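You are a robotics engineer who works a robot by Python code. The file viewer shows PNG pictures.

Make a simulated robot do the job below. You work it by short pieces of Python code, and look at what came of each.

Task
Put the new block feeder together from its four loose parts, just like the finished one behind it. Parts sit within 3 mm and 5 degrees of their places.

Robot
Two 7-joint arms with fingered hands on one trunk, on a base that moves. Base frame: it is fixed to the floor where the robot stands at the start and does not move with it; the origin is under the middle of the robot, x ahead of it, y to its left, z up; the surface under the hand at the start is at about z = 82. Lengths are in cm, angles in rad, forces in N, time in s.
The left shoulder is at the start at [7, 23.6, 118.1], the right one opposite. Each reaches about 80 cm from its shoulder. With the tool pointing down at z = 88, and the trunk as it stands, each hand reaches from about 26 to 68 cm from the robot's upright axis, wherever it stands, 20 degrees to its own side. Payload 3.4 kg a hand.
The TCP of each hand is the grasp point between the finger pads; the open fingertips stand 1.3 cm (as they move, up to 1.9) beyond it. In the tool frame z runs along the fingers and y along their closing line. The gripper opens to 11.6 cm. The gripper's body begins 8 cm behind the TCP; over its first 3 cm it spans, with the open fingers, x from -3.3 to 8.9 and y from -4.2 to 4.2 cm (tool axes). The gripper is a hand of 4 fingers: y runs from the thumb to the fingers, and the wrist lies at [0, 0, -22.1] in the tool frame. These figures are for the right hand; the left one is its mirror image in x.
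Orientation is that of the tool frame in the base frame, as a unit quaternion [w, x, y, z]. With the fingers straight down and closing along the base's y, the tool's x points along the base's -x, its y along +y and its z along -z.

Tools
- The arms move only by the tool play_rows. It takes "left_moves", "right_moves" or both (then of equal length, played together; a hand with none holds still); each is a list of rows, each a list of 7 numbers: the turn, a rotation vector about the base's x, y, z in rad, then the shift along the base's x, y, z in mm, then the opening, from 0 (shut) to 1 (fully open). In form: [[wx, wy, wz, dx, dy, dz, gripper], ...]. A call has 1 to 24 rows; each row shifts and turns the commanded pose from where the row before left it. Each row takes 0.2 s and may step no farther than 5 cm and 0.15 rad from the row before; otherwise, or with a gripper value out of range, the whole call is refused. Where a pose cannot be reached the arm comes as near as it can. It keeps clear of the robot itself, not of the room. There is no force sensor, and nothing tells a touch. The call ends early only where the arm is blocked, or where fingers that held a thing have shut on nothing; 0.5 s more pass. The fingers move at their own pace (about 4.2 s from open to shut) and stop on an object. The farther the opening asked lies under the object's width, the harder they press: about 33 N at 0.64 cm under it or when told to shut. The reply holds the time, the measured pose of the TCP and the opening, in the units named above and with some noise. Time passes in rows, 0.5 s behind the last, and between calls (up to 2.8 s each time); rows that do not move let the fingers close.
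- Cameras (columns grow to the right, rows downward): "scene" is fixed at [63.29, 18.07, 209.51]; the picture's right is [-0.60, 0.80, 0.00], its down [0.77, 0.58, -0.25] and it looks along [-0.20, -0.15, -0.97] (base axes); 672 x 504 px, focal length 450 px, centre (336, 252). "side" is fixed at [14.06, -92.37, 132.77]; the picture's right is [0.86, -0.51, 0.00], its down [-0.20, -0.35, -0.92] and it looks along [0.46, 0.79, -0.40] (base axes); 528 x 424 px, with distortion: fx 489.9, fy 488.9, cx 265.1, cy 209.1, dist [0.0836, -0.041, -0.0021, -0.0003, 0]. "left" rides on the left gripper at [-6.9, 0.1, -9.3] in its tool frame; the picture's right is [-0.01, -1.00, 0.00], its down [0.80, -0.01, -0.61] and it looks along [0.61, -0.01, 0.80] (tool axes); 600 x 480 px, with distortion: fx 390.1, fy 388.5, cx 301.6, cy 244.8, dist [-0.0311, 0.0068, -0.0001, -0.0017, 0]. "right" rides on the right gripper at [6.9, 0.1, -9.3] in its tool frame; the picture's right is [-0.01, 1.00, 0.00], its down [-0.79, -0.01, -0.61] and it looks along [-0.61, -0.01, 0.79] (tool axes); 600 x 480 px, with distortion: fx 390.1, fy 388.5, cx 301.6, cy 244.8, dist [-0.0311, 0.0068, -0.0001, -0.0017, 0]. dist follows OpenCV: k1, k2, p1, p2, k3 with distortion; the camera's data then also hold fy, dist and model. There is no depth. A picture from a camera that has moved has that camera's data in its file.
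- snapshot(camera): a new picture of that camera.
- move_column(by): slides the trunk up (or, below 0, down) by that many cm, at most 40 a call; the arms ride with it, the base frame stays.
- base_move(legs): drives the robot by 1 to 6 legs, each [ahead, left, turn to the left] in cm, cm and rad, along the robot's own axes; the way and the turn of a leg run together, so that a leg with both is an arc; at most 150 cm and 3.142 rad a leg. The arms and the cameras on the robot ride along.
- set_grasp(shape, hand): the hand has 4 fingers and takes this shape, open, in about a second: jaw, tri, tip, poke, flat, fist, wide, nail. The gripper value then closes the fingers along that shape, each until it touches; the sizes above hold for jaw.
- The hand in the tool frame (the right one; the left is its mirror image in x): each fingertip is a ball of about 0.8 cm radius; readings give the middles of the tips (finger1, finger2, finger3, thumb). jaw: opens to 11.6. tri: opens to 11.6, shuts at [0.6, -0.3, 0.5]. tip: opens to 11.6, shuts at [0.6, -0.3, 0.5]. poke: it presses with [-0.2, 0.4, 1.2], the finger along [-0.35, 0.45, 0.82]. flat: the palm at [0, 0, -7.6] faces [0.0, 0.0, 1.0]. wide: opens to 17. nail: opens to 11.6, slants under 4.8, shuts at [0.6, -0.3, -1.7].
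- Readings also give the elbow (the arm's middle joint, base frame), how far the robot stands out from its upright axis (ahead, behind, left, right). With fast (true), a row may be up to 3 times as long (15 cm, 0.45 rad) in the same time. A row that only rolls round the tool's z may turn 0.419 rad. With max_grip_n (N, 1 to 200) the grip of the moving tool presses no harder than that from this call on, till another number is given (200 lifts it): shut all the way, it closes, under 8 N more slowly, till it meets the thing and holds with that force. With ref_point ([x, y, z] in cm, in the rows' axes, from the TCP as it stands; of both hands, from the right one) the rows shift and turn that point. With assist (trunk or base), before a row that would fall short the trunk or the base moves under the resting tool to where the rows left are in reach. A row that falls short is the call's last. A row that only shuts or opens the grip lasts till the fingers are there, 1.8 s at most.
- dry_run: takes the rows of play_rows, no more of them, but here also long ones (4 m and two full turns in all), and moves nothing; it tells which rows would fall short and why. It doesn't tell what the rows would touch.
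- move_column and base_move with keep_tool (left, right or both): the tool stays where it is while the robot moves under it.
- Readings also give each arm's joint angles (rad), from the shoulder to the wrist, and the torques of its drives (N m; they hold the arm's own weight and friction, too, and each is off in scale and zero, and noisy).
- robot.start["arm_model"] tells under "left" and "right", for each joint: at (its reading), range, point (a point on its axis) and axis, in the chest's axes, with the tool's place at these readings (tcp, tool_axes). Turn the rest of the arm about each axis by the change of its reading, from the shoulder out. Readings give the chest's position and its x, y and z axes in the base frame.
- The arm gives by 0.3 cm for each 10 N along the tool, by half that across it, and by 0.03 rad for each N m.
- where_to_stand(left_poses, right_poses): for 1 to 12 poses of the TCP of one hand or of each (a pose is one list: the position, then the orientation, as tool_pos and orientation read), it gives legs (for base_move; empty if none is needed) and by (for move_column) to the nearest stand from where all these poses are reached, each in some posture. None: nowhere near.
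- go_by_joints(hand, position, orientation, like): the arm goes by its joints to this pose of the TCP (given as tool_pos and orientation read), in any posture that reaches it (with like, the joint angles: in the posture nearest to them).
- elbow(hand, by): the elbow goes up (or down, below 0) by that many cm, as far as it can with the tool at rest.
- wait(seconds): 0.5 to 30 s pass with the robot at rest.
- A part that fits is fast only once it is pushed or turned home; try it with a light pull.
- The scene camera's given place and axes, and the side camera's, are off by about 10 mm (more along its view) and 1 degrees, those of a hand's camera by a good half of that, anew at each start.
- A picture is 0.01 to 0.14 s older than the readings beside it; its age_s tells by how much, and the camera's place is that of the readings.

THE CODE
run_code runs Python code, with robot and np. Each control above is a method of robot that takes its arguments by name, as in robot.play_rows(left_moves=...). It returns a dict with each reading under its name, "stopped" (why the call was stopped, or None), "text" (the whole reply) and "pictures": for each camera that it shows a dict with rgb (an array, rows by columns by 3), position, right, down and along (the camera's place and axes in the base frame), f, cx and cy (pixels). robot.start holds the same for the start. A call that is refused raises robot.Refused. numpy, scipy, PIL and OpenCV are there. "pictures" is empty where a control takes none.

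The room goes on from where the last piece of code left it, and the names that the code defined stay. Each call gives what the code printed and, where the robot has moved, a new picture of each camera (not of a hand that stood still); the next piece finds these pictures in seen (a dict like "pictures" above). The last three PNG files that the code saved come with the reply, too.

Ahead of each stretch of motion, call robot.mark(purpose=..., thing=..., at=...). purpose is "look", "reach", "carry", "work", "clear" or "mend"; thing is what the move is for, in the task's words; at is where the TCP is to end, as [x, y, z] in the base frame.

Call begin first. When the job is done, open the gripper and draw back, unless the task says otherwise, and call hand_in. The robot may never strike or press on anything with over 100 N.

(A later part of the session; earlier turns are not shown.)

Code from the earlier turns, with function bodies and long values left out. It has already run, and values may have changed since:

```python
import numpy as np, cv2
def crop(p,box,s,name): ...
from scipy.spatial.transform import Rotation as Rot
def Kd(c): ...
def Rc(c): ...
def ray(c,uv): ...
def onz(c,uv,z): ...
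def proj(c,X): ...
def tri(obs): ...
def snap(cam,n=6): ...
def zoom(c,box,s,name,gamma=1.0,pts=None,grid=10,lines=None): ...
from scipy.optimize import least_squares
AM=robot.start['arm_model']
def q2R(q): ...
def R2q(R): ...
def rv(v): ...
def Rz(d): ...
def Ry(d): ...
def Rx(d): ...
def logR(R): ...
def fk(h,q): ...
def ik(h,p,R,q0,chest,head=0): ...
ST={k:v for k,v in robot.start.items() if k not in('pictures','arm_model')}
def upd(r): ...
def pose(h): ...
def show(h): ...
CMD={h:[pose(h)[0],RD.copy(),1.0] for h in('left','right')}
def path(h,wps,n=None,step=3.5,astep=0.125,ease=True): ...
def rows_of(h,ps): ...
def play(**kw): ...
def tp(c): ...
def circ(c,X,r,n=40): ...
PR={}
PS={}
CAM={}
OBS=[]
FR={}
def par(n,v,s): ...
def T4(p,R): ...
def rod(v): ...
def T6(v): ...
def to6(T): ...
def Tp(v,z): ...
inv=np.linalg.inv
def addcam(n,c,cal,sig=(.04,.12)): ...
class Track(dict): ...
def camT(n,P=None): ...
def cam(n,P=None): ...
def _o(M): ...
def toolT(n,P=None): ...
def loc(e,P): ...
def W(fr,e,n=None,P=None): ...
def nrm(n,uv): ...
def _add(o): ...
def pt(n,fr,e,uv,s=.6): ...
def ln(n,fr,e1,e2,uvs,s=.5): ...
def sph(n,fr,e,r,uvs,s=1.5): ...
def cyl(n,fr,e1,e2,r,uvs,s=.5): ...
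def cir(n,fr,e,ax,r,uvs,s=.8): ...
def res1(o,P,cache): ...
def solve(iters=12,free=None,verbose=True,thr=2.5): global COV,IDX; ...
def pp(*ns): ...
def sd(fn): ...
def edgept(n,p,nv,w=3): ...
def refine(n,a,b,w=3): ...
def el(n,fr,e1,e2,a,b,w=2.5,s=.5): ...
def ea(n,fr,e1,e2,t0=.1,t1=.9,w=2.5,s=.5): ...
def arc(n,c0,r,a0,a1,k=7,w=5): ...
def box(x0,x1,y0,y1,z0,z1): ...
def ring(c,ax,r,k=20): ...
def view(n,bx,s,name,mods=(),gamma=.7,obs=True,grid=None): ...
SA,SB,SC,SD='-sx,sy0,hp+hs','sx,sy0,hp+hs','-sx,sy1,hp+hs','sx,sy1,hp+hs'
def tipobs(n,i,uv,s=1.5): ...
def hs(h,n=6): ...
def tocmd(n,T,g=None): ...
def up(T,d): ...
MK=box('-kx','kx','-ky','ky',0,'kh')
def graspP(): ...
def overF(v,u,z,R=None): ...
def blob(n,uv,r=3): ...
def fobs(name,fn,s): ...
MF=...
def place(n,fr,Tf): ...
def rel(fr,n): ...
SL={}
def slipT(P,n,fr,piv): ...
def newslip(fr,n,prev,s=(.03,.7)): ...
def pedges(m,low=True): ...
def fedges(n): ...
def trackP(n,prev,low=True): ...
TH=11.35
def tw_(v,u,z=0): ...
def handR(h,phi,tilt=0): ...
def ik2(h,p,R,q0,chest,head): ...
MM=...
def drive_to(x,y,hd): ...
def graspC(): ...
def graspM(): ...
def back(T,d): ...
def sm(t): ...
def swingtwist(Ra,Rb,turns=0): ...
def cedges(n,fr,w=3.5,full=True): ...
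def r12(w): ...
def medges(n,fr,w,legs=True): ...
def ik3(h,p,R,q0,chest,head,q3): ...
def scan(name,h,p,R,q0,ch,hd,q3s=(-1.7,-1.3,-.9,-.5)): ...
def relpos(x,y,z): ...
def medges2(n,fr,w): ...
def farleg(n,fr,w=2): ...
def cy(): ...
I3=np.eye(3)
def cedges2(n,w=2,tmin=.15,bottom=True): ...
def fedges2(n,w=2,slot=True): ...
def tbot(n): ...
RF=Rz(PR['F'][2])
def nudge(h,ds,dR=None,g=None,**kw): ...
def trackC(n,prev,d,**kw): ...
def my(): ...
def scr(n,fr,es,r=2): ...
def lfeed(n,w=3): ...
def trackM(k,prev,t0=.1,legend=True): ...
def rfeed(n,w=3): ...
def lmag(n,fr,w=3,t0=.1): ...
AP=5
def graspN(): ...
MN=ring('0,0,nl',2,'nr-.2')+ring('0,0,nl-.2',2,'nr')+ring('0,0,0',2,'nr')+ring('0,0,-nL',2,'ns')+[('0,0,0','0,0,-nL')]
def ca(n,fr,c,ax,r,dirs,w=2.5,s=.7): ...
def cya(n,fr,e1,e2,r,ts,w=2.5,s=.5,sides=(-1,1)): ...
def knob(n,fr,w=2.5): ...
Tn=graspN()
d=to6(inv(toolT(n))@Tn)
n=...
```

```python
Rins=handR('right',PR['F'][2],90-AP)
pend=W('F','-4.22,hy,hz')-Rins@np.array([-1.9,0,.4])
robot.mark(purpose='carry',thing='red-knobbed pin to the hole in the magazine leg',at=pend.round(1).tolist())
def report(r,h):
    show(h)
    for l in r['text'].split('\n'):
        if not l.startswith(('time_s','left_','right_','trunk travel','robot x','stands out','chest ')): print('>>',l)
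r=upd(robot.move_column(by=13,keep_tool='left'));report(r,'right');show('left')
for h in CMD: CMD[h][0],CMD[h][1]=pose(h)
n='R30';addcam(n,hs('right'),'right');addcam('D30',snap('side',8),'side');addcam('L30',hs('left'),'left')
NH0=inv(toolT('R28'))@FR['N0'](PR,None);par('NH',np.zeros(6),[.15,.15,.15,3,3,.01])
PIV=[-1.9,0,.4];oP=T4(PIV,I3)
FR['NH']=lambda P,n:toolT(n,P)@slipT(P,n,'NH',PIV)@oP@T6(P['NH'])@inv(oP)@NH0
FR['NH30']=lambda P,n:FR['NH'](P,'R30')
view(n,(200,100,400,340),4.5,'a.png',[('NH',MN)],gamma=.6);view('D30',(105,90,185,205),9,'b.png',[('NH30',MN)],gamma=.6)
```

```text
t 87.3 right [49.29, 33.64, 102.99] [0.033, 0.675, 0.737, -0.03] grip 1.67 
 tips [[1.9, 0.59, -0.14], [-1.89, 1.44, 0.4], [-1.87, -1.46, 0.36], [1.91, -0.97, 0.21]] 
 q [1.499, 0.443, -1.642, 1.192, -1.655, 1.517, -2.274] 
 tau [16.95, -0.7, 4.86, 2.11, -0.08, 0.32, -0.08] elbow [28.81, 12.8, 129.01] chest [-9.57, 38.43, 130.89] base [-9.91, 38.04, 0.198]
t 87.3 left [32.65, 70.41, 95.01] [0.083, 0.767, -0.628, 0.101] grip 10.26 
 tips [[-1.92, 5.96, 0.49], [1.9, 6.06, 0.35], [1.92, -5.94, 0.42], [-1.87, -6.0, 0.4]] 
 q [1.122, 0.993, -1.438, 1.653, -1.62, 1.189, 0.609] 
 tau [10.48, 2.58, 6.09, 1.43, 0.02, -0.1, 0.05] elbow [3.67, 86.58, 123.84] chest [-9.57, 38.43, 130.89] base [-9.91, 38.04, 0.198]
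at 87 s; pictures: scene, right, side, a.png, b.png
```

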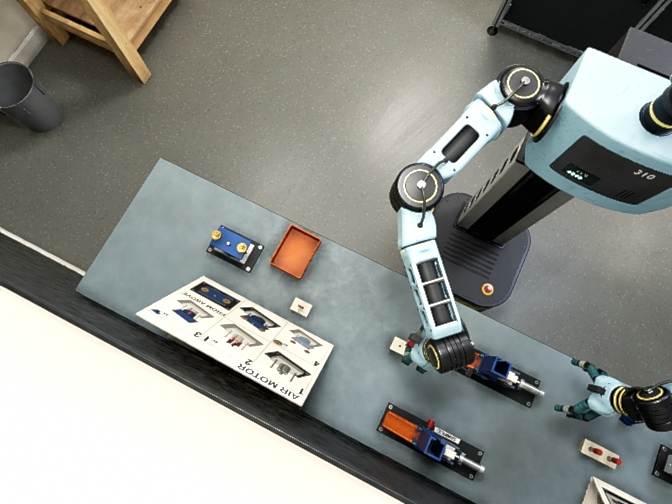

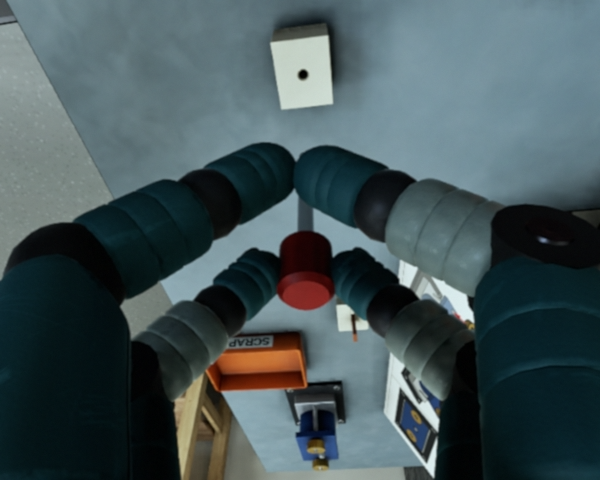

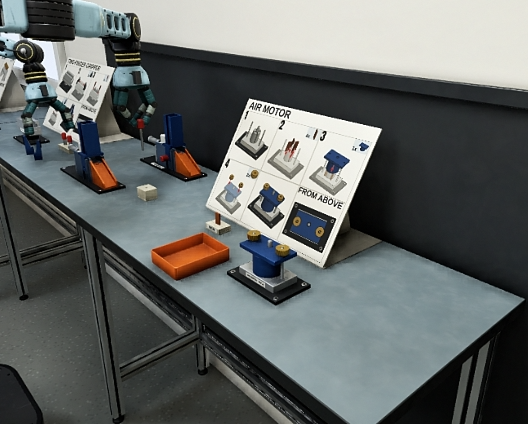

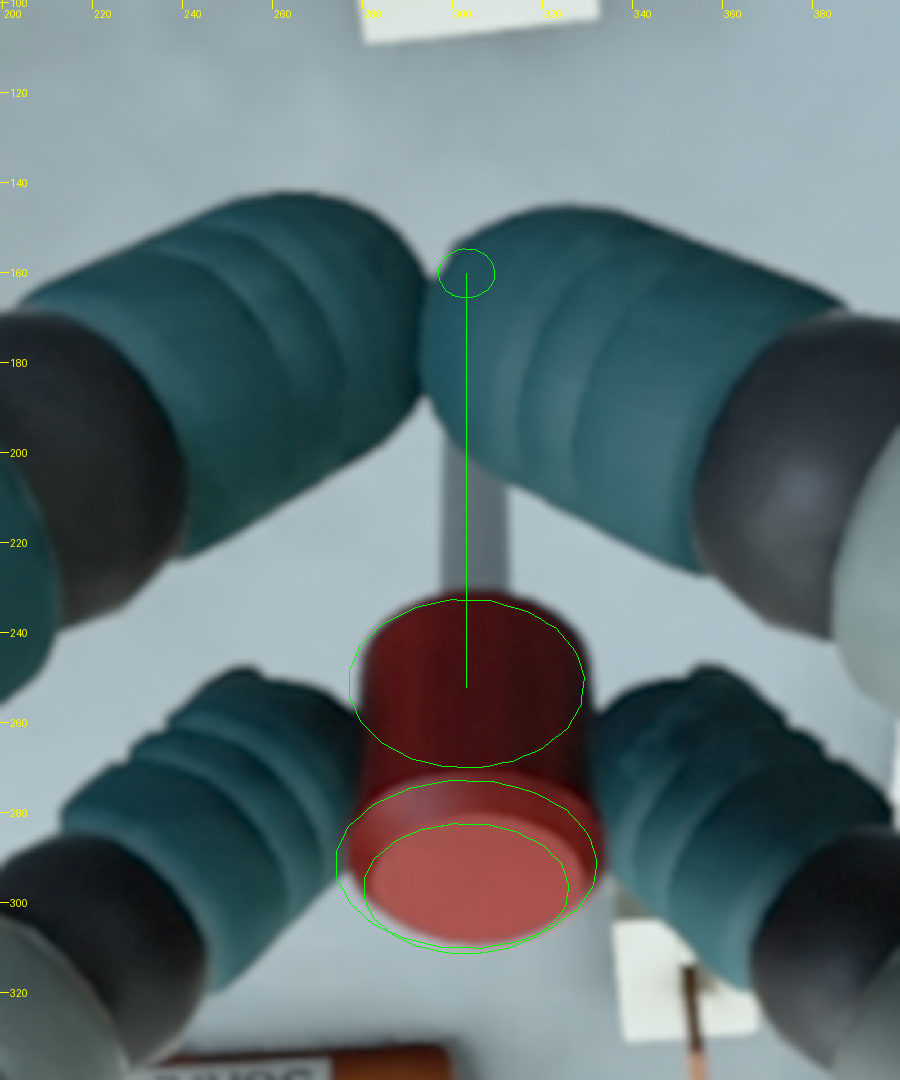

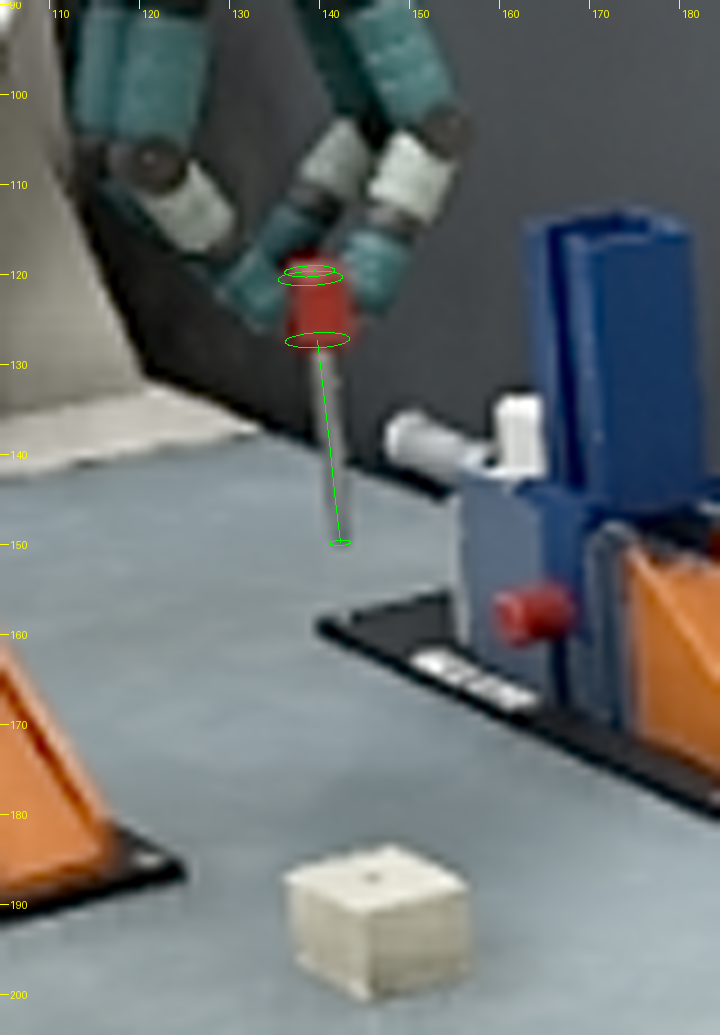

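```python
def knobH(n,w=2.5):
    ca(n,'NH','0,0,0','0,0,1','nr',[25,50,130,155],w);ca(n,'NH','0,0,nl','0,0,1','nr-.2',[40,65,90,115,140],min(w,2));ca(n,'NH','0,0,nl-.2','0,0,1','nr',[205,225,315,335],w)
    cya(n,'NH','0,0,-1.3','0,0,-2.4','ns',[0,.33,.66,1],w,s=.35)
knobH('R30',3.5);solve(verbose=False);knobH('R30',2);solve(thr=3);pp('NH')
ch=np.array(ST['chest position']);hd=np.degrees(ST['robot x, y, heading'][2]);q0=np.array(ST['right_joint angles'])
TF=FR['F'](PR,None);tipT=(inv(toolT('R30'))@np.r_[W('NH','0,0,-6.1','R30'),1])[:3]
def toF(X): return (inv(TF)@np.r_[X,1])[:3]
pw_=W('F','-15,2,11.5');Rw=handR('right',TH+4,82)
scan('wp','right',pw_,Rw,[.3,.3,-1.3,1.7,-1.3,-1.2,-2.8],ch,hd,(-1.9,-1.7,-1.5,-1.3))
for x in(-12.5,-4.7): scan('ins','right',W('F',f'{x},3,6.6'),Rins,[.3,.3,-1.3,1.7,-1.3,-1.2,-2.8],ch,hd,(-1.7,-1.5,-1.3))
q1=ik3('right',pw_,Rw,[.3,.3,-1.3,1.7,-1.3,-1.2,-2.8],ch,hd,-1.6)[0]
for t in np.linspace(0,1,11):
    a,b,pts,_=fk('right',q0+(q1-q0)*t);X=Rz(hd)@a+ch;Rr=Rz(hd)@b
    print(round(t,1),'tcp',toF(X).round(1),'tip',toF(X+Rr@tipT).round(1),'wrist',toF(Rz(hd)@pts[5]+ch).round(1))
ps=path('right',[(W('F','-7,-10,18'),handR('right',60,35),None),(pw_,Rw,None)],astep=.135)
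print(len(ps),robot.dry_run(right_moves=rows_of('right',ps))['text'])
```

```text
cost 578.5 n 1984 it 2
  big R30 NH ('0,0,-1.3', '0,0,-2.4', 'ns') [-0.2 -0.2 -0.2  1.8 -0.   0.1  0.   0.1]
NH [ 0.057  0.07   0.026 -0.109  0.514 -0.   ] +- [0.059 0.016 0.076 0.26  0.677 0.01 ]
   wp [ 0.54  0.21 -1.9   1.66 -0.93 -1.69 -2.86] margin 0.14 [ 20. -27. 107.]
   wp [ 0.35  0.25 -1.7   1.66 -1.11 -1.54 -2.95] margin 0.05 [ 16. -28. 105.]
   wp [ 0.16  0.26 -1.5   1.66 -1.28 -1.39 -3.01] margin -0.01 [ 11. -28. 104.]
   wp [-0.03  0.23 -1.3   1.66 -1.44 -1.22 -3.05] margin -0.05 [  7. -27. 104.]
   ins [ 0.34  0.07 -1.7   1.26 -1.13 -1.53 -2.74] margin 0.26 [ 16. -23. 105.]
   ins [ 0.19  0.08 -1.5   1.26 -1.32 -1.4  -2.79] margin 0.21 [ 12. -23. 104.]
   ins [ 0.05  0.05 -1.3   1.26 -1.52 -1.27 -2.81] margin 0.19 [  9. -22. 104.]
   ins [ 0.5   0.02 -1.7   1.11 -0.99 -1.41 -2.67] margin 0.33 [ 20. -21. 107.]
   ins [ 0.37  0.02 -1.5   1.11 -1.18 -1.3  -2.73] margin 0.28 [ 17. -21. 105.]
   ins [ 0.24 -0.   -1.3   1.11 -1.37 -1.19 -2.76] margin 0.24 [ 14. -21. 105.]
0.0 tcp [  5.  -17.2  21.2] tip [  4.9 -19.1  13.7] wrist [  5.  -15.3  43.3]
0.1 tcp [ 3.9 -9.5 15.6] tip [ 4.4 -9.5  7.9] wrist [  2.9 -13.3  37.4]
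0.2 tcp [ 1.8 -1.9 12.1] tip [2.6 0.2 4.7] wrist [ -0.  -11.3  32. ]
0.3 tcp [-0.8  4.8 10.5] tip [0.4 8.7 4. ] wrist [-3.6 -9.5 27.2]
0.4 tcp [-3.3 10.  10.7] tip [-1.6 15.4  5.4] wrist [-7.7 -7.7 23.1]
0.5 tcp [-5.3 13.4 11.8] tip [-2.7 19.5  8. ] wrist [-12.3  -6.1  19.8]
0.6 tcp [-6.7 14.6 13.2] tip [-3.  20.8 10.6] wrist [-17.1  -4.6  17.2]
0.7 tcp [-7.8 13.7 14.1] tip [-2.8 19.3 12.5] wrist [-22.1  -3.1  15.4]
0.8 tcp [-9.2 11.  14.1] tip [-2.9 15.4 12.8] wrist [-27.2  -1.8  14.3]
0.9 tcp [-11.4   6.9  13.1] tip [-4.2  9.5 11.6] wrist [-32.1  -0.6  14.1]
1.0 tcp [-15.    2.   11.5] tip [-7.6  2.5  9.2] wrist [-36.9   0.4  14.6]
18 right hand would fall short: row 11, 12, 13, 14, 15, 16, 17, 18 (row 11: joint 5 at its end (1 is at the shoulder); short by 1.2 cm and 0.087 rad; another posture of the arm reaches the last pose; with assist the robot looks for a place from which the rows are in reach)
right fingertips at the last pose, as now bent (base frame): [[25.8, 48.1, 95.6], [26.0, 47.3, 91.7], [25.2, 50.0, 91.7], [25.7, 49.7, 95.5]]
at 87 s; pictures: scene, side
```

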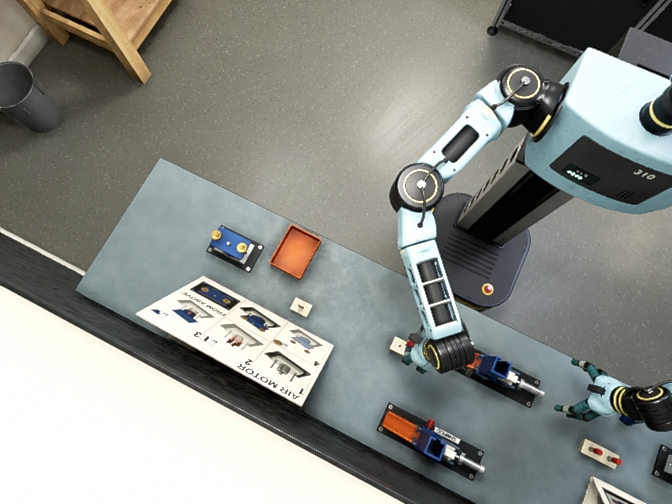

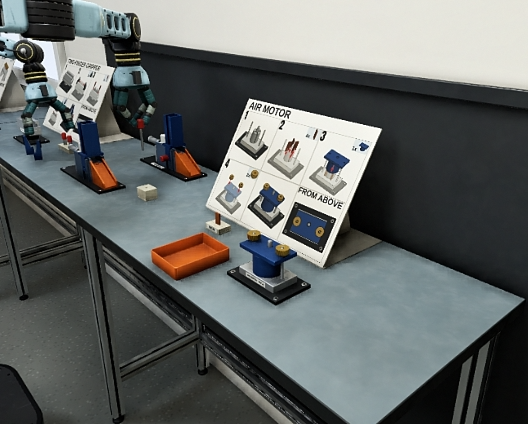

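```python
Cb=Rz(hd);TFi=inv(TF);rg=np.array(AM['right']['range'])
AX=np.array(AM['right']['axis']);AX/=np.linalg.norm(AX,axis=1,keepdims=True)
def fkv(Q):
    m=AM['right'];R=np.tile(I3,(len(Q),1,1));t=np.zeros((len(Q),3))
    for i in range(7):
        p=np.array(m['point'][i]);Ri=Rot.from_rotvec(np.outer(Q[:,i]-m['at'][i],AX[i])).as_matrix();t=t+np.einsum('nij,nj->ni',R,p-Ri@p);R=R@Ri
    return (R@np.array(m['tcp'])+t)@Cb.T+ch,Cb@R@_o(m['tool_axes'])
F_=lambda X:X@TFi[:3,:3].T+TFi[:3,3]
pw_=W('F','-14,3,7.6');Rw=Rins
def design(q3e,q5m,N=22):
    q1=ik3('right',pw_,Rw,[.3,.3,-1.3,1.7,-1.3,-1.2,-2.8],ch,hd,q3e)[0];ts=np.linspace(0,1,41);B=np.array([np.sin(np.pi*k*ts) for k in(1,2,3,4)]).T
    Qf=lambda x:q0+np.outer(ts,q1-q0)+B@x.reshape(4,7)
    def f(x):
        Q=Qf(x);X,R=fkv(Q);tip=F_(X+R@tipT);Xf=F_(X)
        obst=np.maximum.reduce([-5.5-tip[:,0],-13-tip[:,1]])
        return np.r_[np.diff(Q,axis=0).ravel()*8,np.diff(X,axis=0).ravel()*1.0,np.clip(-obst,0,None),np.clip(5.2-tip[:,2],0,None),np.clip(Xf[:,1]-4,0,None),10*np.clip(rg[:,0]+.2-Q,0,None).ravel(),3*(Q[:,4]-q5m)*np.exp(-(Q[:,5]/.4)**2)]
    s=least_squares(f,np.zeros(28));Q=Qf(s.x);X,R=fkv(Q)
    X=X+np.outer(1-ts,CMD['right'][0]-X[0]);dr=logR(CMD['right'][1]@R[0].T);R=np.array([rv(dr*(1-t))@r_ for t,r_ in zip(ts,R)])
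    return Q,path('right',[(x,r_,None) for x,r_ in zip(X[1:],R[1:])],n=N)
DES={}
for q3e,q5m in [(-1.6,-2.2),(-1.6,-1.9),(-1.6,-1.0),(-1.6,-.7)]:
    Q,ps=design(q3e,q5m);DES[q5m]=(Q,ps);rr_=np.array(rows_of('right',ps))
    print(q5m,'max step',np.linalg.norm(rr_[:,:3],axis=1).max().round(3),'len',np.linalg.norm(rr_[:,3:6],axis=1).sum().round(0));print(Q[::8].round(2))
    print(robot.dry_run(right_moves=rr_.tolist()+[[0,0,0,*(RF@[20,0,-10]),.106],[0,0,0,*(RF@[75,0,0]),.106]])['text'])
```

```text
-2.2 max step 0.149 len 323.0
[[ 1.5   0.44 -1.64  1.19 -1.66  1.52 -2.27]
 [ 1.33  0.68 -1.57  1.57 -1.55  1.31 -2.28]
 [ 1.08  0.89 -1.57  1.91 -1.85  0.76 -2.38]
 [ 0.74  0.92 -1.61  1.85 -2.   -0.11 -2.52]
 [ 0.4   0.58 -1.64  1.58 -1.68 -0.93 -2.66]
 [ 0.24  0.1  -1.6   1.34 -1.25 -1.49 -2.81]]
every row is in reach
right fingertips at the last pose, as now bent (base frame): [[35.8, 51.1, 90.6], [36.1, 50.3, 86.8], [35.5, 53.1, 86.8], [35.8, 52.7, 90.6]]
-1.9 max step 0.14 len 322.0
[[ 1.5   0.44 -1.64  1.19 -1.66  1.52 -2.27]
 [ 1.35  0.67 -1.59  1.52 -1.49  1.32 -2.29]
 [ 1.11  0.88 -1.57  1.84 -1.66  0.76 -2.39]
 [ 0.77  0.91 -1.61  1.85 -1.78 -0.06 -2.52]
 [ 0.42  0.6  -1.65  1.63 -1.58 -0.89 -2.66]
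 [ 0.24  0.1  -1.6   1.34 -1.25 -1.49 -2.81]]
every row is in reach
right fingertips at the last pose, as now bent (base frame): [[35.8, 51.1, 90.7], [36.1, 50.3, 86.8], [35.6, 53.1, 86.8], [35.8, 52.7, 90.6]]
-1.0 max step 0.132 len 321.0
[[ 1.5   0.44 -1.64  1.19 -1.66  1.52 -2.27]
 [ 1.36  0.68 -1.62  1.42 -1.28  1.28 -2.3 ]
 [ 1.11  0.88 -1.61  1.67 -1.09  0.68 -2.42]
 [ 0.79  0.9  -1.63  1.86 -1.06 -0.09 -2.54]
 [ 0.46  0.61 -1.65  1.77 -1.2  -0.89 -2.67]
 [ 0.24  0.1  -1.6   1.34 -1.25 -1.49 -2.81]]
every row is in reach
right fingertips at the last pose, as now bent (base frame): [[35.8, 51.1, 90.7], [36.1, 50.4, 86.8], [35.6, 53.1, 86.8], [35.8, 52.7, 90.6]]
-0.7 max step 0.136 len 322.0
[[ 1.5   0.44 -1.64  1.19 -1.66  1.52 -2.27]
 [ 1.37  0.69 -1.64  1.39 -1.22  1.27 -2.31]
 [ 1.12  0.89 -1.65  1.63 -0.89  0.66 -2.42]
 [ 0.79  0.9  -1.64  1.88 -0.82 -0.13 -2.55]
 [ 0.47  0.6  -1.65  1.81 -1.07 -0.92 -2.67]
 [ 0.24  0.1  -1.6   1.34 -1.25 -1.49 -2.81]]
every row is in reach
right fingertips at the last pose, as now bent (base frame): [[35.8, 51.1, 90.7], [36.1, 50.4, 86.9], [35.5, 53.1, 86.9], [35.8, 52.7, 90.7]]
at 87 s; pictures: scene, side
```

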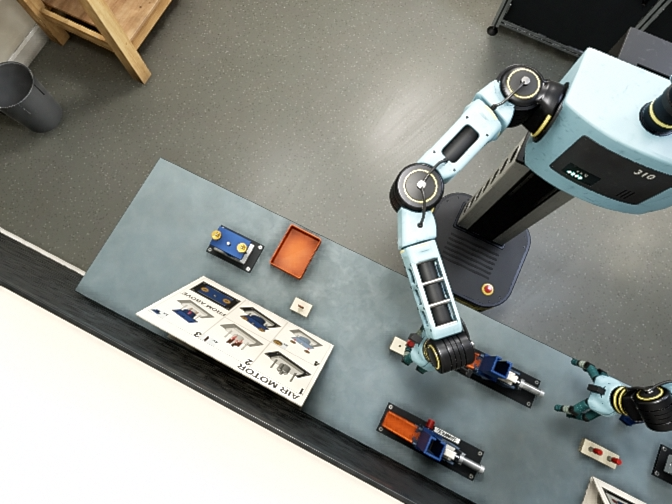

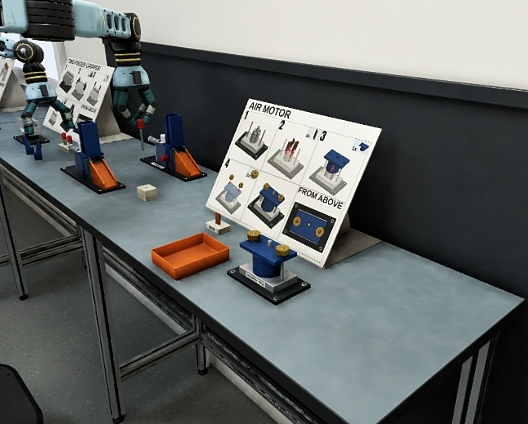

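```python
Q,ps=design(-1.6,-1.0,24)
HP={'tip':[tipT],'cam':[[8.9,y,z] for y in(-1.5,1.5) for z in(-8,-13)],'kn':[[x,y,-3.5] for x in(-3.3,3.3) for y in(-6,6)],'stub':[[-5.5,0,z] for z in(-9,-12.5)],'tips':[[x,0,1.3] for x in(-2.7,2.7)]}
BX=[([-2.8,0,0],[2.8,11,10.4]),([-2,1,0],[2,5,17.6]),([-2,-7.5,0],[2,0,7.2]),([3,-21,0],[7,-16.5,3])]
def dist(X): return min(np.linalg.norm(np.maximum(0,np.maximum(np.array(a)-X,X-np.array(b)))) for a,b in BX)
for i,(p,R,g) in enumerate(ps):
    if i%2: print(i,toF(p).round(1),'tip',toF(p+R@tipT).round(1),{k:(round(min(dist(toF(p+R@np.array(x))) for x in v),1).item(),round(min(toF(p+R@np.array(x))[2] for x in v),1).item()) for k,v in HP.items()})
print(robot.dry_run(right_moves=rows_of('right',ps))['text'])
```

```text
1 [  2.9 -16.4  19.7] tip [  2.1 -17.5  12.1] {'tip': (9.2, 12.1), 'cam': (13.4, 27.7), 'kn': (14.8, 22.7), 'stub': (25.6, 28.7), 'tips': (12.9, 18.4)}
3 [ -1.1 -14.5  18. ] tip [ -2.7 -14.   10.5] {'tip': (7.3, 10.5), 'cam': (13.1, 27.1), 'kn': (14.2, 19.4), 'stub': (22.8, 25.5), 'tips': (10.9, 16.2)}
5 [ -3.8 -12.3  16.2] tip [-5.5 -9.9  9. ] {'tip': (4.7, 9.0), 'cam': (12.7, 26.3), 'kn': (12.5, 16.3), 'stub': (19.9, 21.8), 'tips': (9.2, 14.0)}
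7 [ -5.2 -10.   14.5] tip [-6.2 -6.1  7.9] {'tip': (4.3, 7.9), 'cam': (12.4, 25.4), 'kn': (10.5, 13.6), 'stub': (17.0, 18.2), 'tips': (7.3, 12.0)}
9 [-6.  -7.9 13.2] tip [-5.9 -2.8  7.4] {'tip': (3.9, 7.4), 'cam': (12.3, 24.4), 'kn': (8.0, 11.6), 'stub': (14.6, 15.1), 'tips': (6.0, 10.4)}
11 [-7.  -5.8 12.1] tip [-5.5 -0.1  7. ] {'tip': (2.7, 7.0), 'cam': (11.9, 23.2), 'kn': (5.9, 9.8), 'stub': (13.3, 12.3), 'tips': (5.5, 9.2)}
13 [-8.4 -3.6 10.7] tip [-5.4  2.1  6.5] {'tip': (2.6, 6.5), 'cam': (11.8, 21.6), 'kn': (5.5, 8.1), 'stub': (13.6, 9.5), 'tips': (4.9, 7.8)}
15 [-10.   -1.7   9.5] tip [-5.4  3.5  6. ] {'tip': (2.6, 6.0), 'cam': (12.7, 20.1), 'kn': (7.3, 6.6), 'stub': (15.6, 7.1), 'tips': (5.6, 6.6)}
17 [-11.3  -0.1   8.8] tip [-5.4  4.   6. ] {'tip': (2.6, 6.0), 'cam': (14.5, 18.9), 'kn': (9.4, 5.6), 'stub': (17.8, 5.3), 'tips': (6.8, 5.9)}
19 [-12.3   1.1   8.2] tip [-5.4  3.8  5.9] {'tip': (2.6, 5.9), 'cam': (16.4, 17.9), 'kn': (11.7, 4.9), 'stub': (18.7, 3.9), 'tips': (7.9, 5.3)}
21 [-13.2   2.4   7.7] tip [-5.8  3.3  5.7] {'tip': (3.0, 5.7), 'cam': (18.1, 17.3), 'kn': (13.4, 4.6), 'stub': (19.8, 3.1), 'tips': (8.8, 4.9)}
23 [-14.    3.    7.6] tip [-6.5  3.   5.7] {'tip': (3.7, 5.7), 'cam': (19.2, 17.2), 'kn': (14.4, 4.6), 'stub': (20.6, 2.9), 'tips': (9.7, 4.8)}
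every row is in reach
right fingertips at the last pose, as now bent (base frame): [[26.5, 49.2, 91.7], [26.8, 48.5, 87.8], [26.2, 51.2, 87.8], [26.5, 50.9, 91.6]]
at 87 s; pictures: scene, side
```

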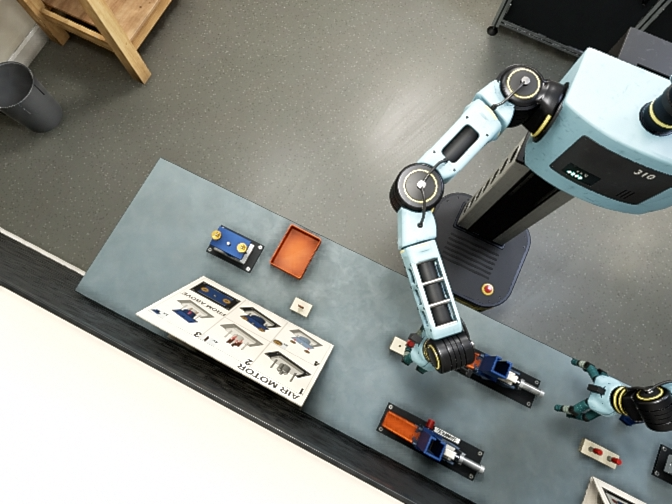

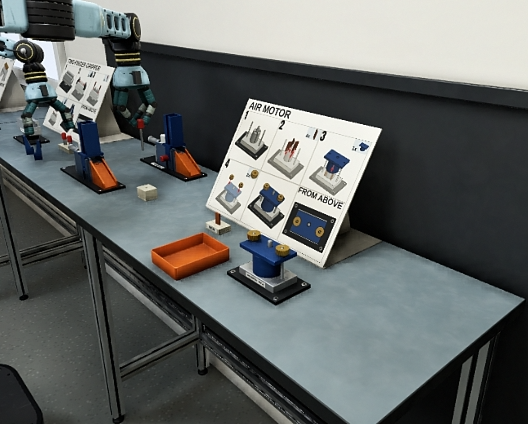

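```python
def design(q3e,q5m,N=24,xm=-6.8):
    q1=ik3('right',pw_,Rw,[.3,.3,-1.3,1.7,-1.3,-1.2,-2.8],ch,hd,q3e)[0];ts=np.linspace(0,1,41);B=np.array([np.sin(np.pi*k*ts) for k in(1,2,3,4)]).T
    Qf=lambda x:q0+np.outer(ts,q1-q0)+B@x.reshape(4,7)
    def f(x):
        Q=Qf(x);X,R=fkv(Q);tip=F_(X+R@tipT);Xf=F_(X)
        obst=np.maximum.reduce([xm-tip[:,0],-13-tip[:,1]])
        return np.r_[np.diff(Q,axis=0).ravel()*8,np.diff(X,axis=0).ravel()*1.0,np.clip(-obst,0,None),np.clip(5.2-tip[:,2],0,None),np.clip(Xf[:,1]-4,0,None),10*np.clip(rg[:,0]+.2-Q,0,None).ravel(),3*(Q[:,4]-q5m)*np.exp(-(Q[:,5]/.4)**2)]
    s=least_squares(f,np.zeros(28));Q=Qf(s.x);X,R=fkv(Q)
    X=X+np.outer(1-ts,CMD['right'][0]-X[0]);dr=logR(CMD['right'][1]@R[0].T);R=np.array([rv(dr*(1-t))@r_ for t,r_ in zip(ts,R)])
    return Q,path('right',[(x,r_,None) for x,r_ in zip(X[1:],R[1:])],n=N)
Q,ps=design(-1.6,-1.0)
t=robot.dry_run(right_moves=rows_of('right',ps))['text'];print(t)
if t.startswith('every row'):
    r=play(right=ps)
    addcam('R31',hs('right'),'right');addcam('L31',hs('left'),'left');newslip('NH','R31','R30',s=(.05,3));PS['sl_NH_R31'][5]=.3
    FR['NH31']=lambda P,n:FR['NH'](P,'R31')
    par('MF_',[0,0,0,0,0,0],[.05,.05,.05,.3,.3,.5]);FR['MF']=lambda P,n:FR['F'](P,n)@T4([0,(P['r1']+P['r2'])/2,P['bh']-P['ml']],I3)@T6(P['MF_'])
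    view('R31',(170,0,450,340),3.3,'a.png',[('NH',MN),('F',MF),('MF',MM)],gamma=.5);view('L31',(130,220,400,400),4.6,'b.png',[('NH31',MN)],gamma=.7)
```

```text
every row is in reach
right fingertips at the last pose, as now bent (base frame): [[26.5, 49.2, 91.7], [26.8, 48.5, 87.8], [26.2, 51.2, 87.8], [26.5, 50.9, 91.6]]
t 92.8 right [26.25, 49.84, 89.8] [-0.067, 0.734, 0.073, 0.671] grip 1.92 
 tips [[1.81, 1.21, 0.24], [-1.96, 1.56, 0.38], [-1.86, -1.45, 0.36], [1.93, -1.58, 0.41]] 
 q [0.337, 0.101, -1.724, 1.354, -1.136, -1.58, -2.787] 
 tau [6.06, -6.72, 1.1, 6.72, -0.83, 0.02, -0.15] elbow [10.16, 18.36, 104.75] chest [-9.63, 38.49, 130.91] base [-9.91, 38.04, 0.198]
 err pos [-0.13  0.1   0.1 ] rot deg [-0.    0.13  0.15]
>> right joints allow a turn about the tool's z of: [5.76, -0.698]
at 93 s; pictures: scene, right, side, a.png, b.png
```

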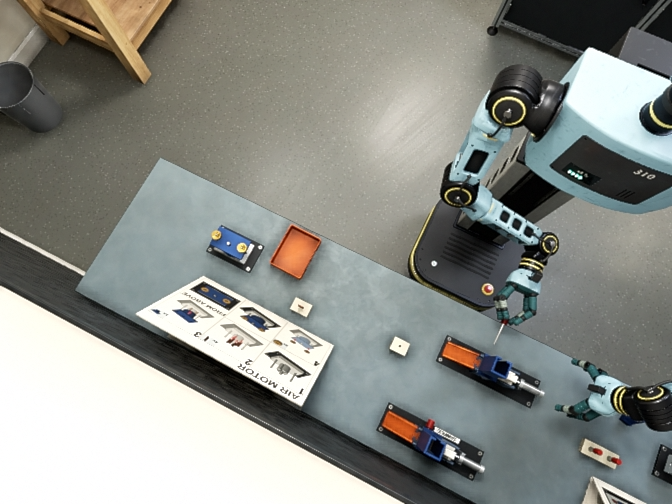

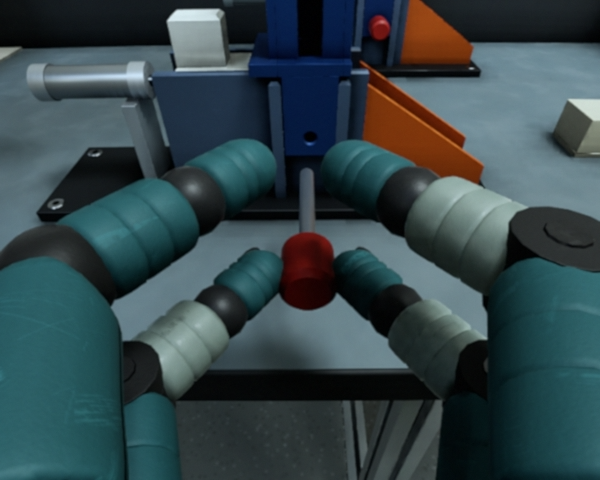

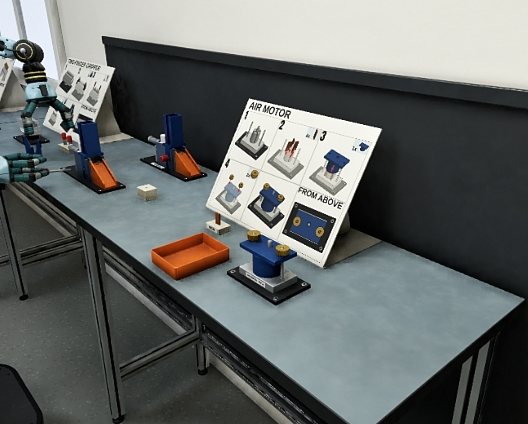

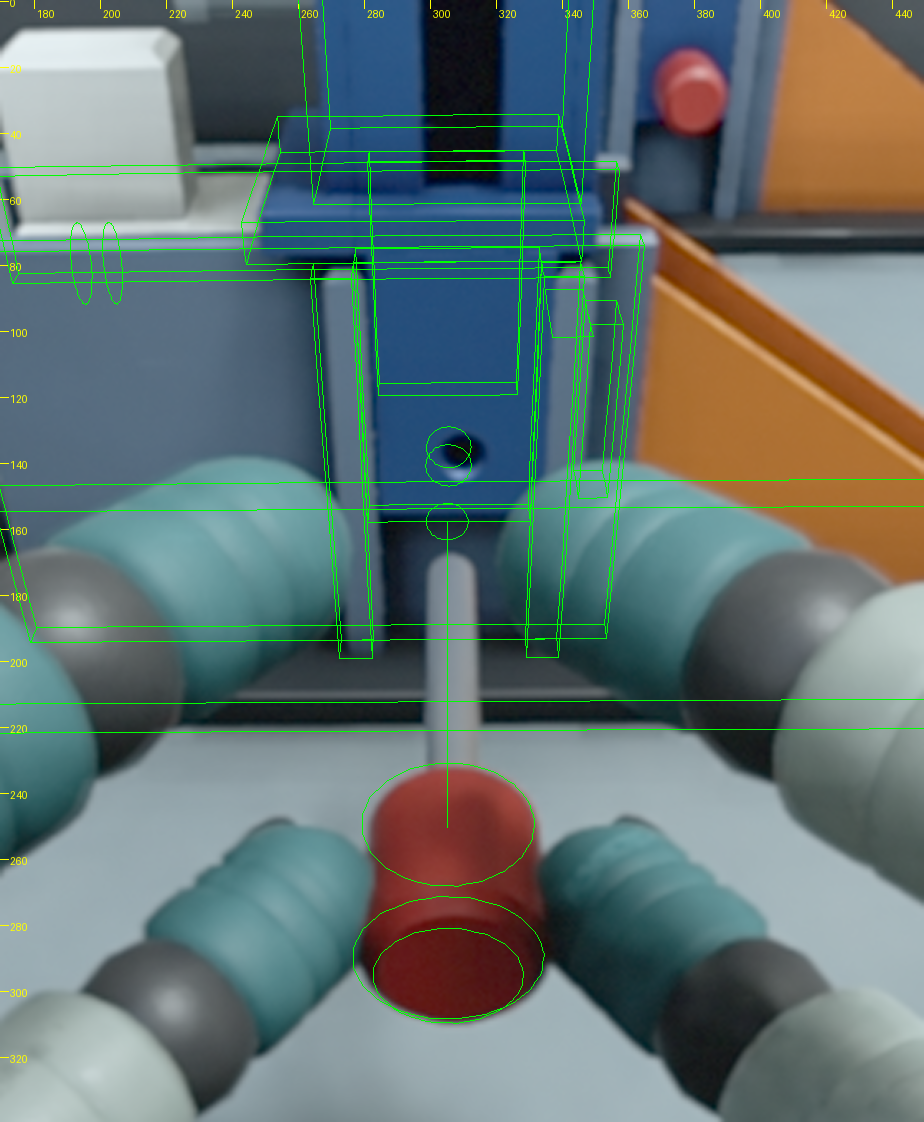

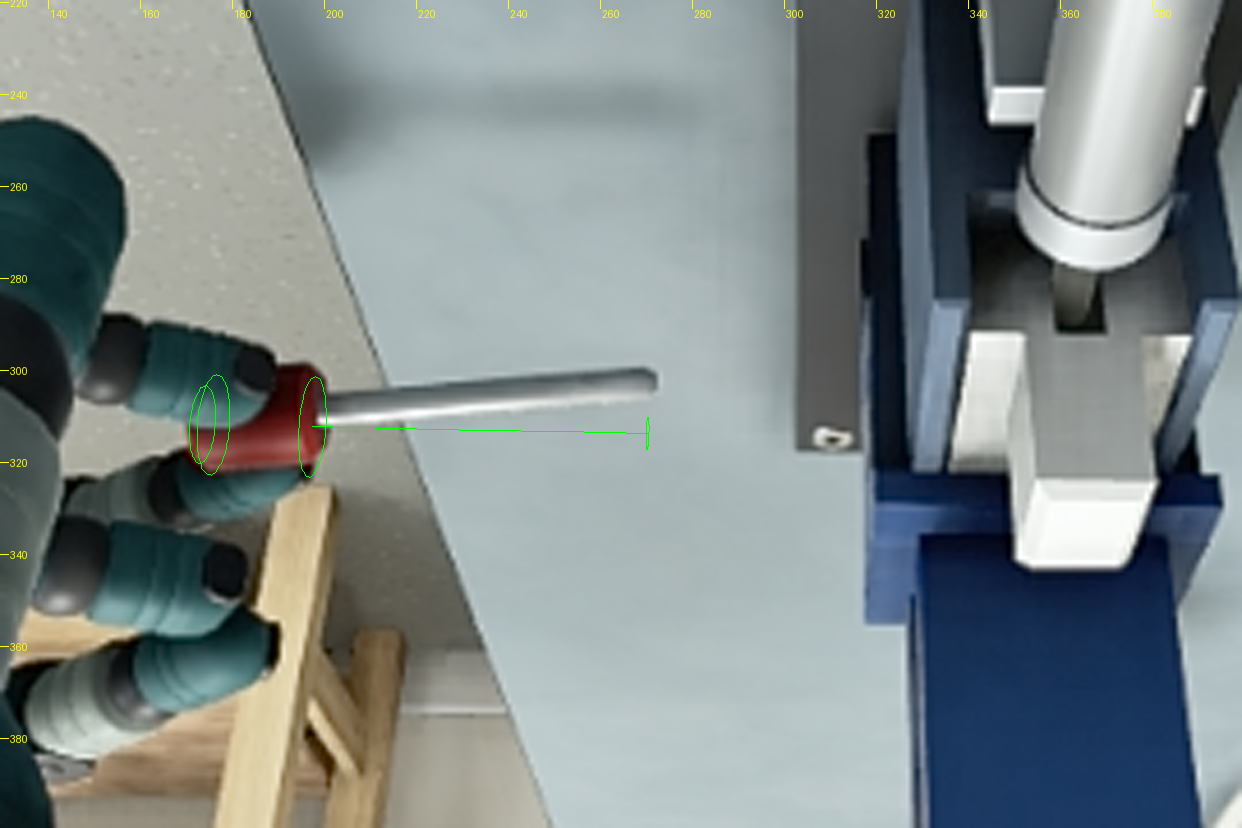

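```python
a=hs('right');b=hs('left')
print(abs(a['f32']-CAM['R31']['f32'])[150:320,270:340].mean(),abs(b['f32']-CAM['L31']['f32'])[290:320,200:280].mean())
addcam('R32',a,'right');addcam('L32',b,'left')
view('R32',(262,110,352,240),8,'a.png',gamma=.6);view('L32',(165,280,290,335),10,'b.png',gamma=.9);view('R32',(262,220,352,320),9,'c.png',gamma=.5)
```

```text
2.122115 3.459977
at 93 s; pictures: a.png, b.png, c.png
```

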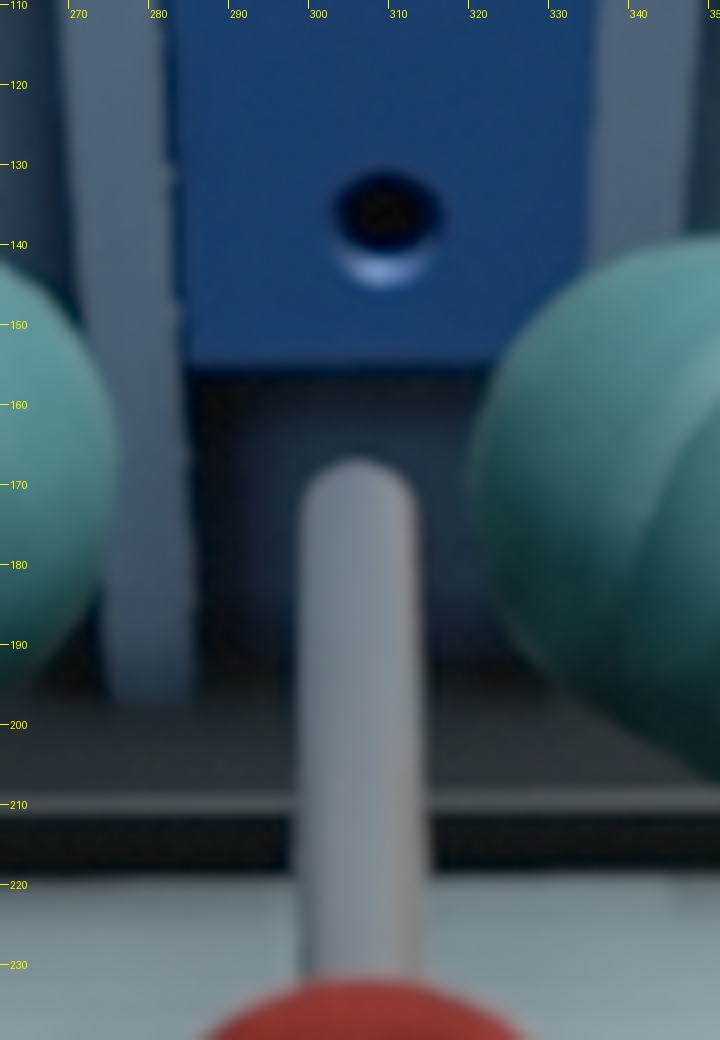

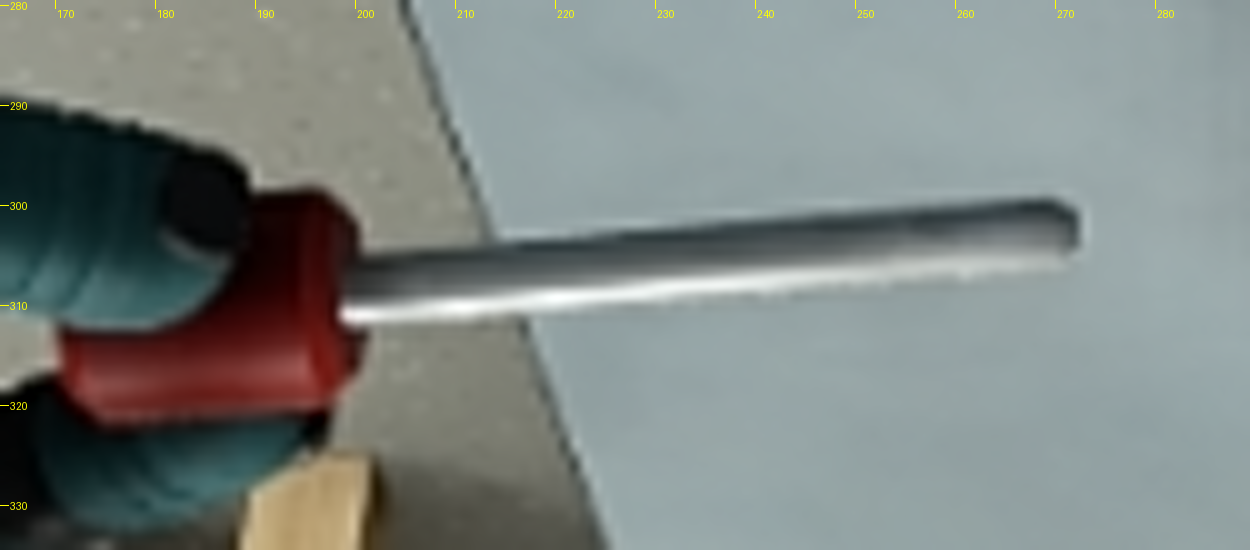

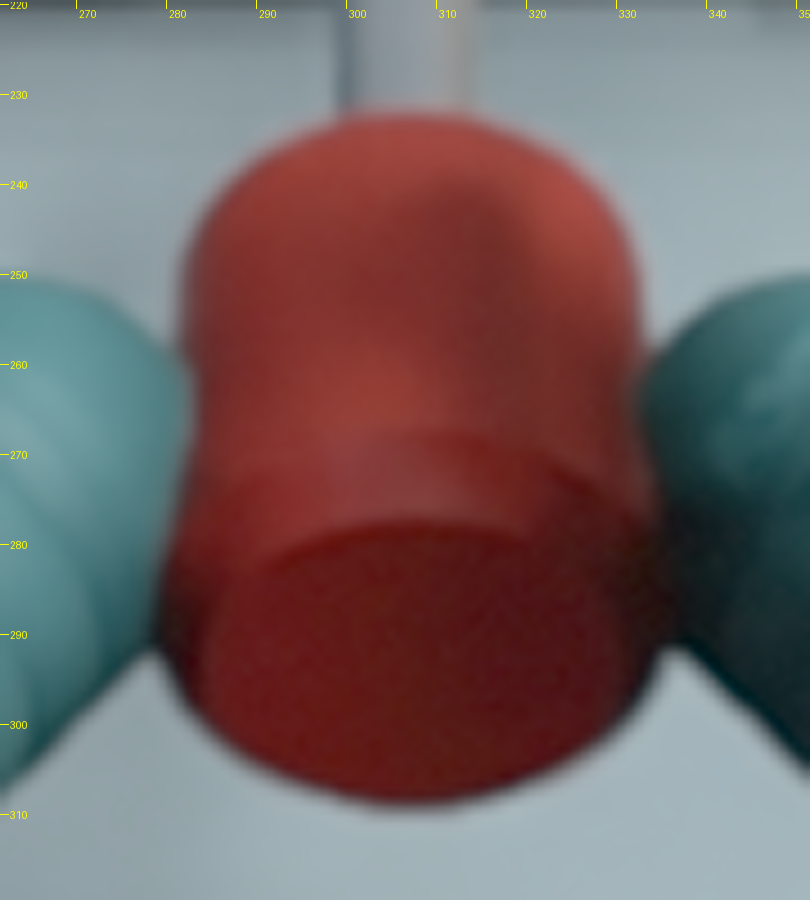

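```python
OBS[:]=[o for o in OBS if not(o['n']=='R30' and o['k']=='c')]
par('ho',.35,.05);n='R32';nl_='L32';SL[('NH','R32')]=SL[('NH','R31')];PS['sl_NH_R31'][3:5]=[3,10]
FR['NH32']=lambda P,m:FR['NH'](P,'R32')
# rough start
pt(n,'NH','0,0,-nL',(306.2,171.5),3);pt(nl_,'NH32','0,0,-nL',(271.8,302.8),1.5);pt(n,'MF','-lx1,0,mz',(309.7,138),1.5);lfeed(nl_,4)
solve(verbose=False)
def rfront(n,w=2.5,hole=(0,45,90,135,180,240,270,300),leg=True):
    ea(n,'MF','-mt,-mu,mf','-mt,-mu,mh',.03,.2,w=w);ea(n,'MF','-fx,-fy0,ml','-fx,-fy0,mf',.15,.85,w=w);ea(n,'MF','-fx,fy,ml','-fx,fy,mf',.15,.85,w=w);ea(n,'MF','-fx,2.2,ml','-fx,fy,ml',.1,.85,w=w)
    ea(n,'F','-bw,0,5.2','-bw,0,6.9',0,1,w=w);ea(n,'F','-bw,bl,5','-bw,bl,bh',0,.6,w=w);ea(n,'F','-bw,6.5,bh-.1','-bw,bl,bh-.1',w=min(w,1.5),s=.8)
    ea(n,'F','-rx,r1,5.2','-rx,r1,7.3',0,1,w=min(w,1.5),s=.8)
    if leg: ea(n,'MF','-lx1,-ly,0','-lx1,ly,0',.3,.9,w=w)
    if hole: ca(n,'MF','-lx1,0,mz','1,0,0','ho',hole,w=min(w,2),s=.6)
def pinR(n,w=2,tip=True,zmax=5.6):
    ca(n,'NH','0,0,0','0,0,1','nr',[5,25,50,130,155,175],w);ca(n,'NH','0,0,nl','0,0,1','nr-.2',[65,90,115],w);ca(n,'NH','0,0,nl-.2','0,0,1','nr',[205,225,250,290,315,335],w)
    cya(n,'NH','0,0,-2',f'0,0,-{zmax}','ns',[0,.33,.66,1],w,s=.4)
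    if tip: ca(n,'NH','0,0,-nL+.15','0,0,1','ns',[50,90,130],w,s=1)
def pinL(n,fr,w=2,tip=True,zmax=5.6):
    cya(n,fr,'0,0,-.6',f'0,0,-{zmax}','ns',[0,.2,.4,.6,.8,1],w,s=.5)
    if tip:
        uv=proj(cam(n),[W(fr,'0,0,-nL',n),W(fr,'0,0,0',n)]);d=uv[0]-uv[1];d/=np.linalg.norm(d);pt(n,fr,'0,0,-nL',edgept(n,uv[0],d,2.5)[0],.8)
rfront(n);pinR(n,3);pinL(nl_,'NH32',3);scr(n,'F',[SC,SD]);ea(n,'F','-px,14,0','-px,py1,0',.55,.95);ea(n,'G','-px,py0,0','-px,3,0')
solve(verbose=False)
OBS[:]=[o for o in OBS if not(o['n']==n and o['k']=='p' and o['fr'] in('NH','MF'))]
rfront(n,2);pinR(n);pinL(nl_,'NH32',1.5);lfeed(nl_,2);solve(thr=3);pp('sl_NH_R31 MF_ nL ns ho hz mz n_R32 n_L32')
def pinrel(n):
    def f(P):
        A=inv(FR['F'](P,None))@FR['NH'](P,n);H=(inv(FR['F'](P,None))@np.r_[W('MF','-lx1,0,mz',None,P),1])[:3];d=-A[:3,2]
        return np.r_[(A@[0,0,-P['nL'],1])[:3]-H,np.degrees(np.arctan2(d[1],d[0])),np.degrees(np.arcsin(d[2])),(A@[0,0,P['nl'],1])[0]]
    a,b=sd(f);print('tip-hole, yaw, pitch, knob top x:',a,'+-',b);return a
pinrel(n)
view(n,(230,20,390,320),3.6,'a.png',[('NH',MN),('MF',ring('-lx1,0,mz',0,'ho'))],gamma=.6);view(nl_,(165,270,335,345),7,'b.png',[('NH32',MN),('MF',ring('-lx1,0,mz',0,'ho'))],gamma=.9)
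```

```text
rough edge R32 -px,14,0 -px,py1,0 0.47 26.2
  rough edge R32 -mt,-mu,mf -mt,-mu,mh 0.38 13.1
cost 707.0 n 2066 it 2
  big R32 F ('-px,14,0', '-px,py1,0') [-2.6  0.7]
  big R32 NH ('0,0,-2', '0,0,-5.6', 'ns') [ 0.3  0.4  0.5  0.6 -1.7  0.5  0.9  0.9]
  big L32 F ('-px,py1,0', 'px,py1,0') [-2.  -2.1]
sl_NH_R31 [-0.013  0.059  0.013 -0.277 -6.252 -0.003] +- [0.033 0.016 0.032 0.87  0.702 0.3  ]
MF_ [ 0.029 -0.028  0.021 -0.011 -0.002  0.263] +- [0.042 0.027 0.03  0.198 0.271 0.436]
nL 6.174 +- [0.075]
ns 0.285 +- [0.005]
ho 0.331 +- [0.012]
hz 4.773 +- [0.034]
mz 1.143 +- [0.023]
n_R32 [-0.152  0.076  0.068  0.017 -0.123  0.057] +- [0.048 0.056 0.046 0.09  0.105 0.088]
n_L32 [ 0.01   0.062  0.096 -0.023 -0.009 -0.041] +- [0.052 0.054 0.054 0.094 0.101 0.093]
tip-hole, yaw, pitch, knob top x: [ -3.755   0.205   0.132  -0.008  -5.752 -14.577] +- [0.071 0.019 0.045 0.177 0.359 0.054]
at 93 s; pictures: a.png, b.png
```

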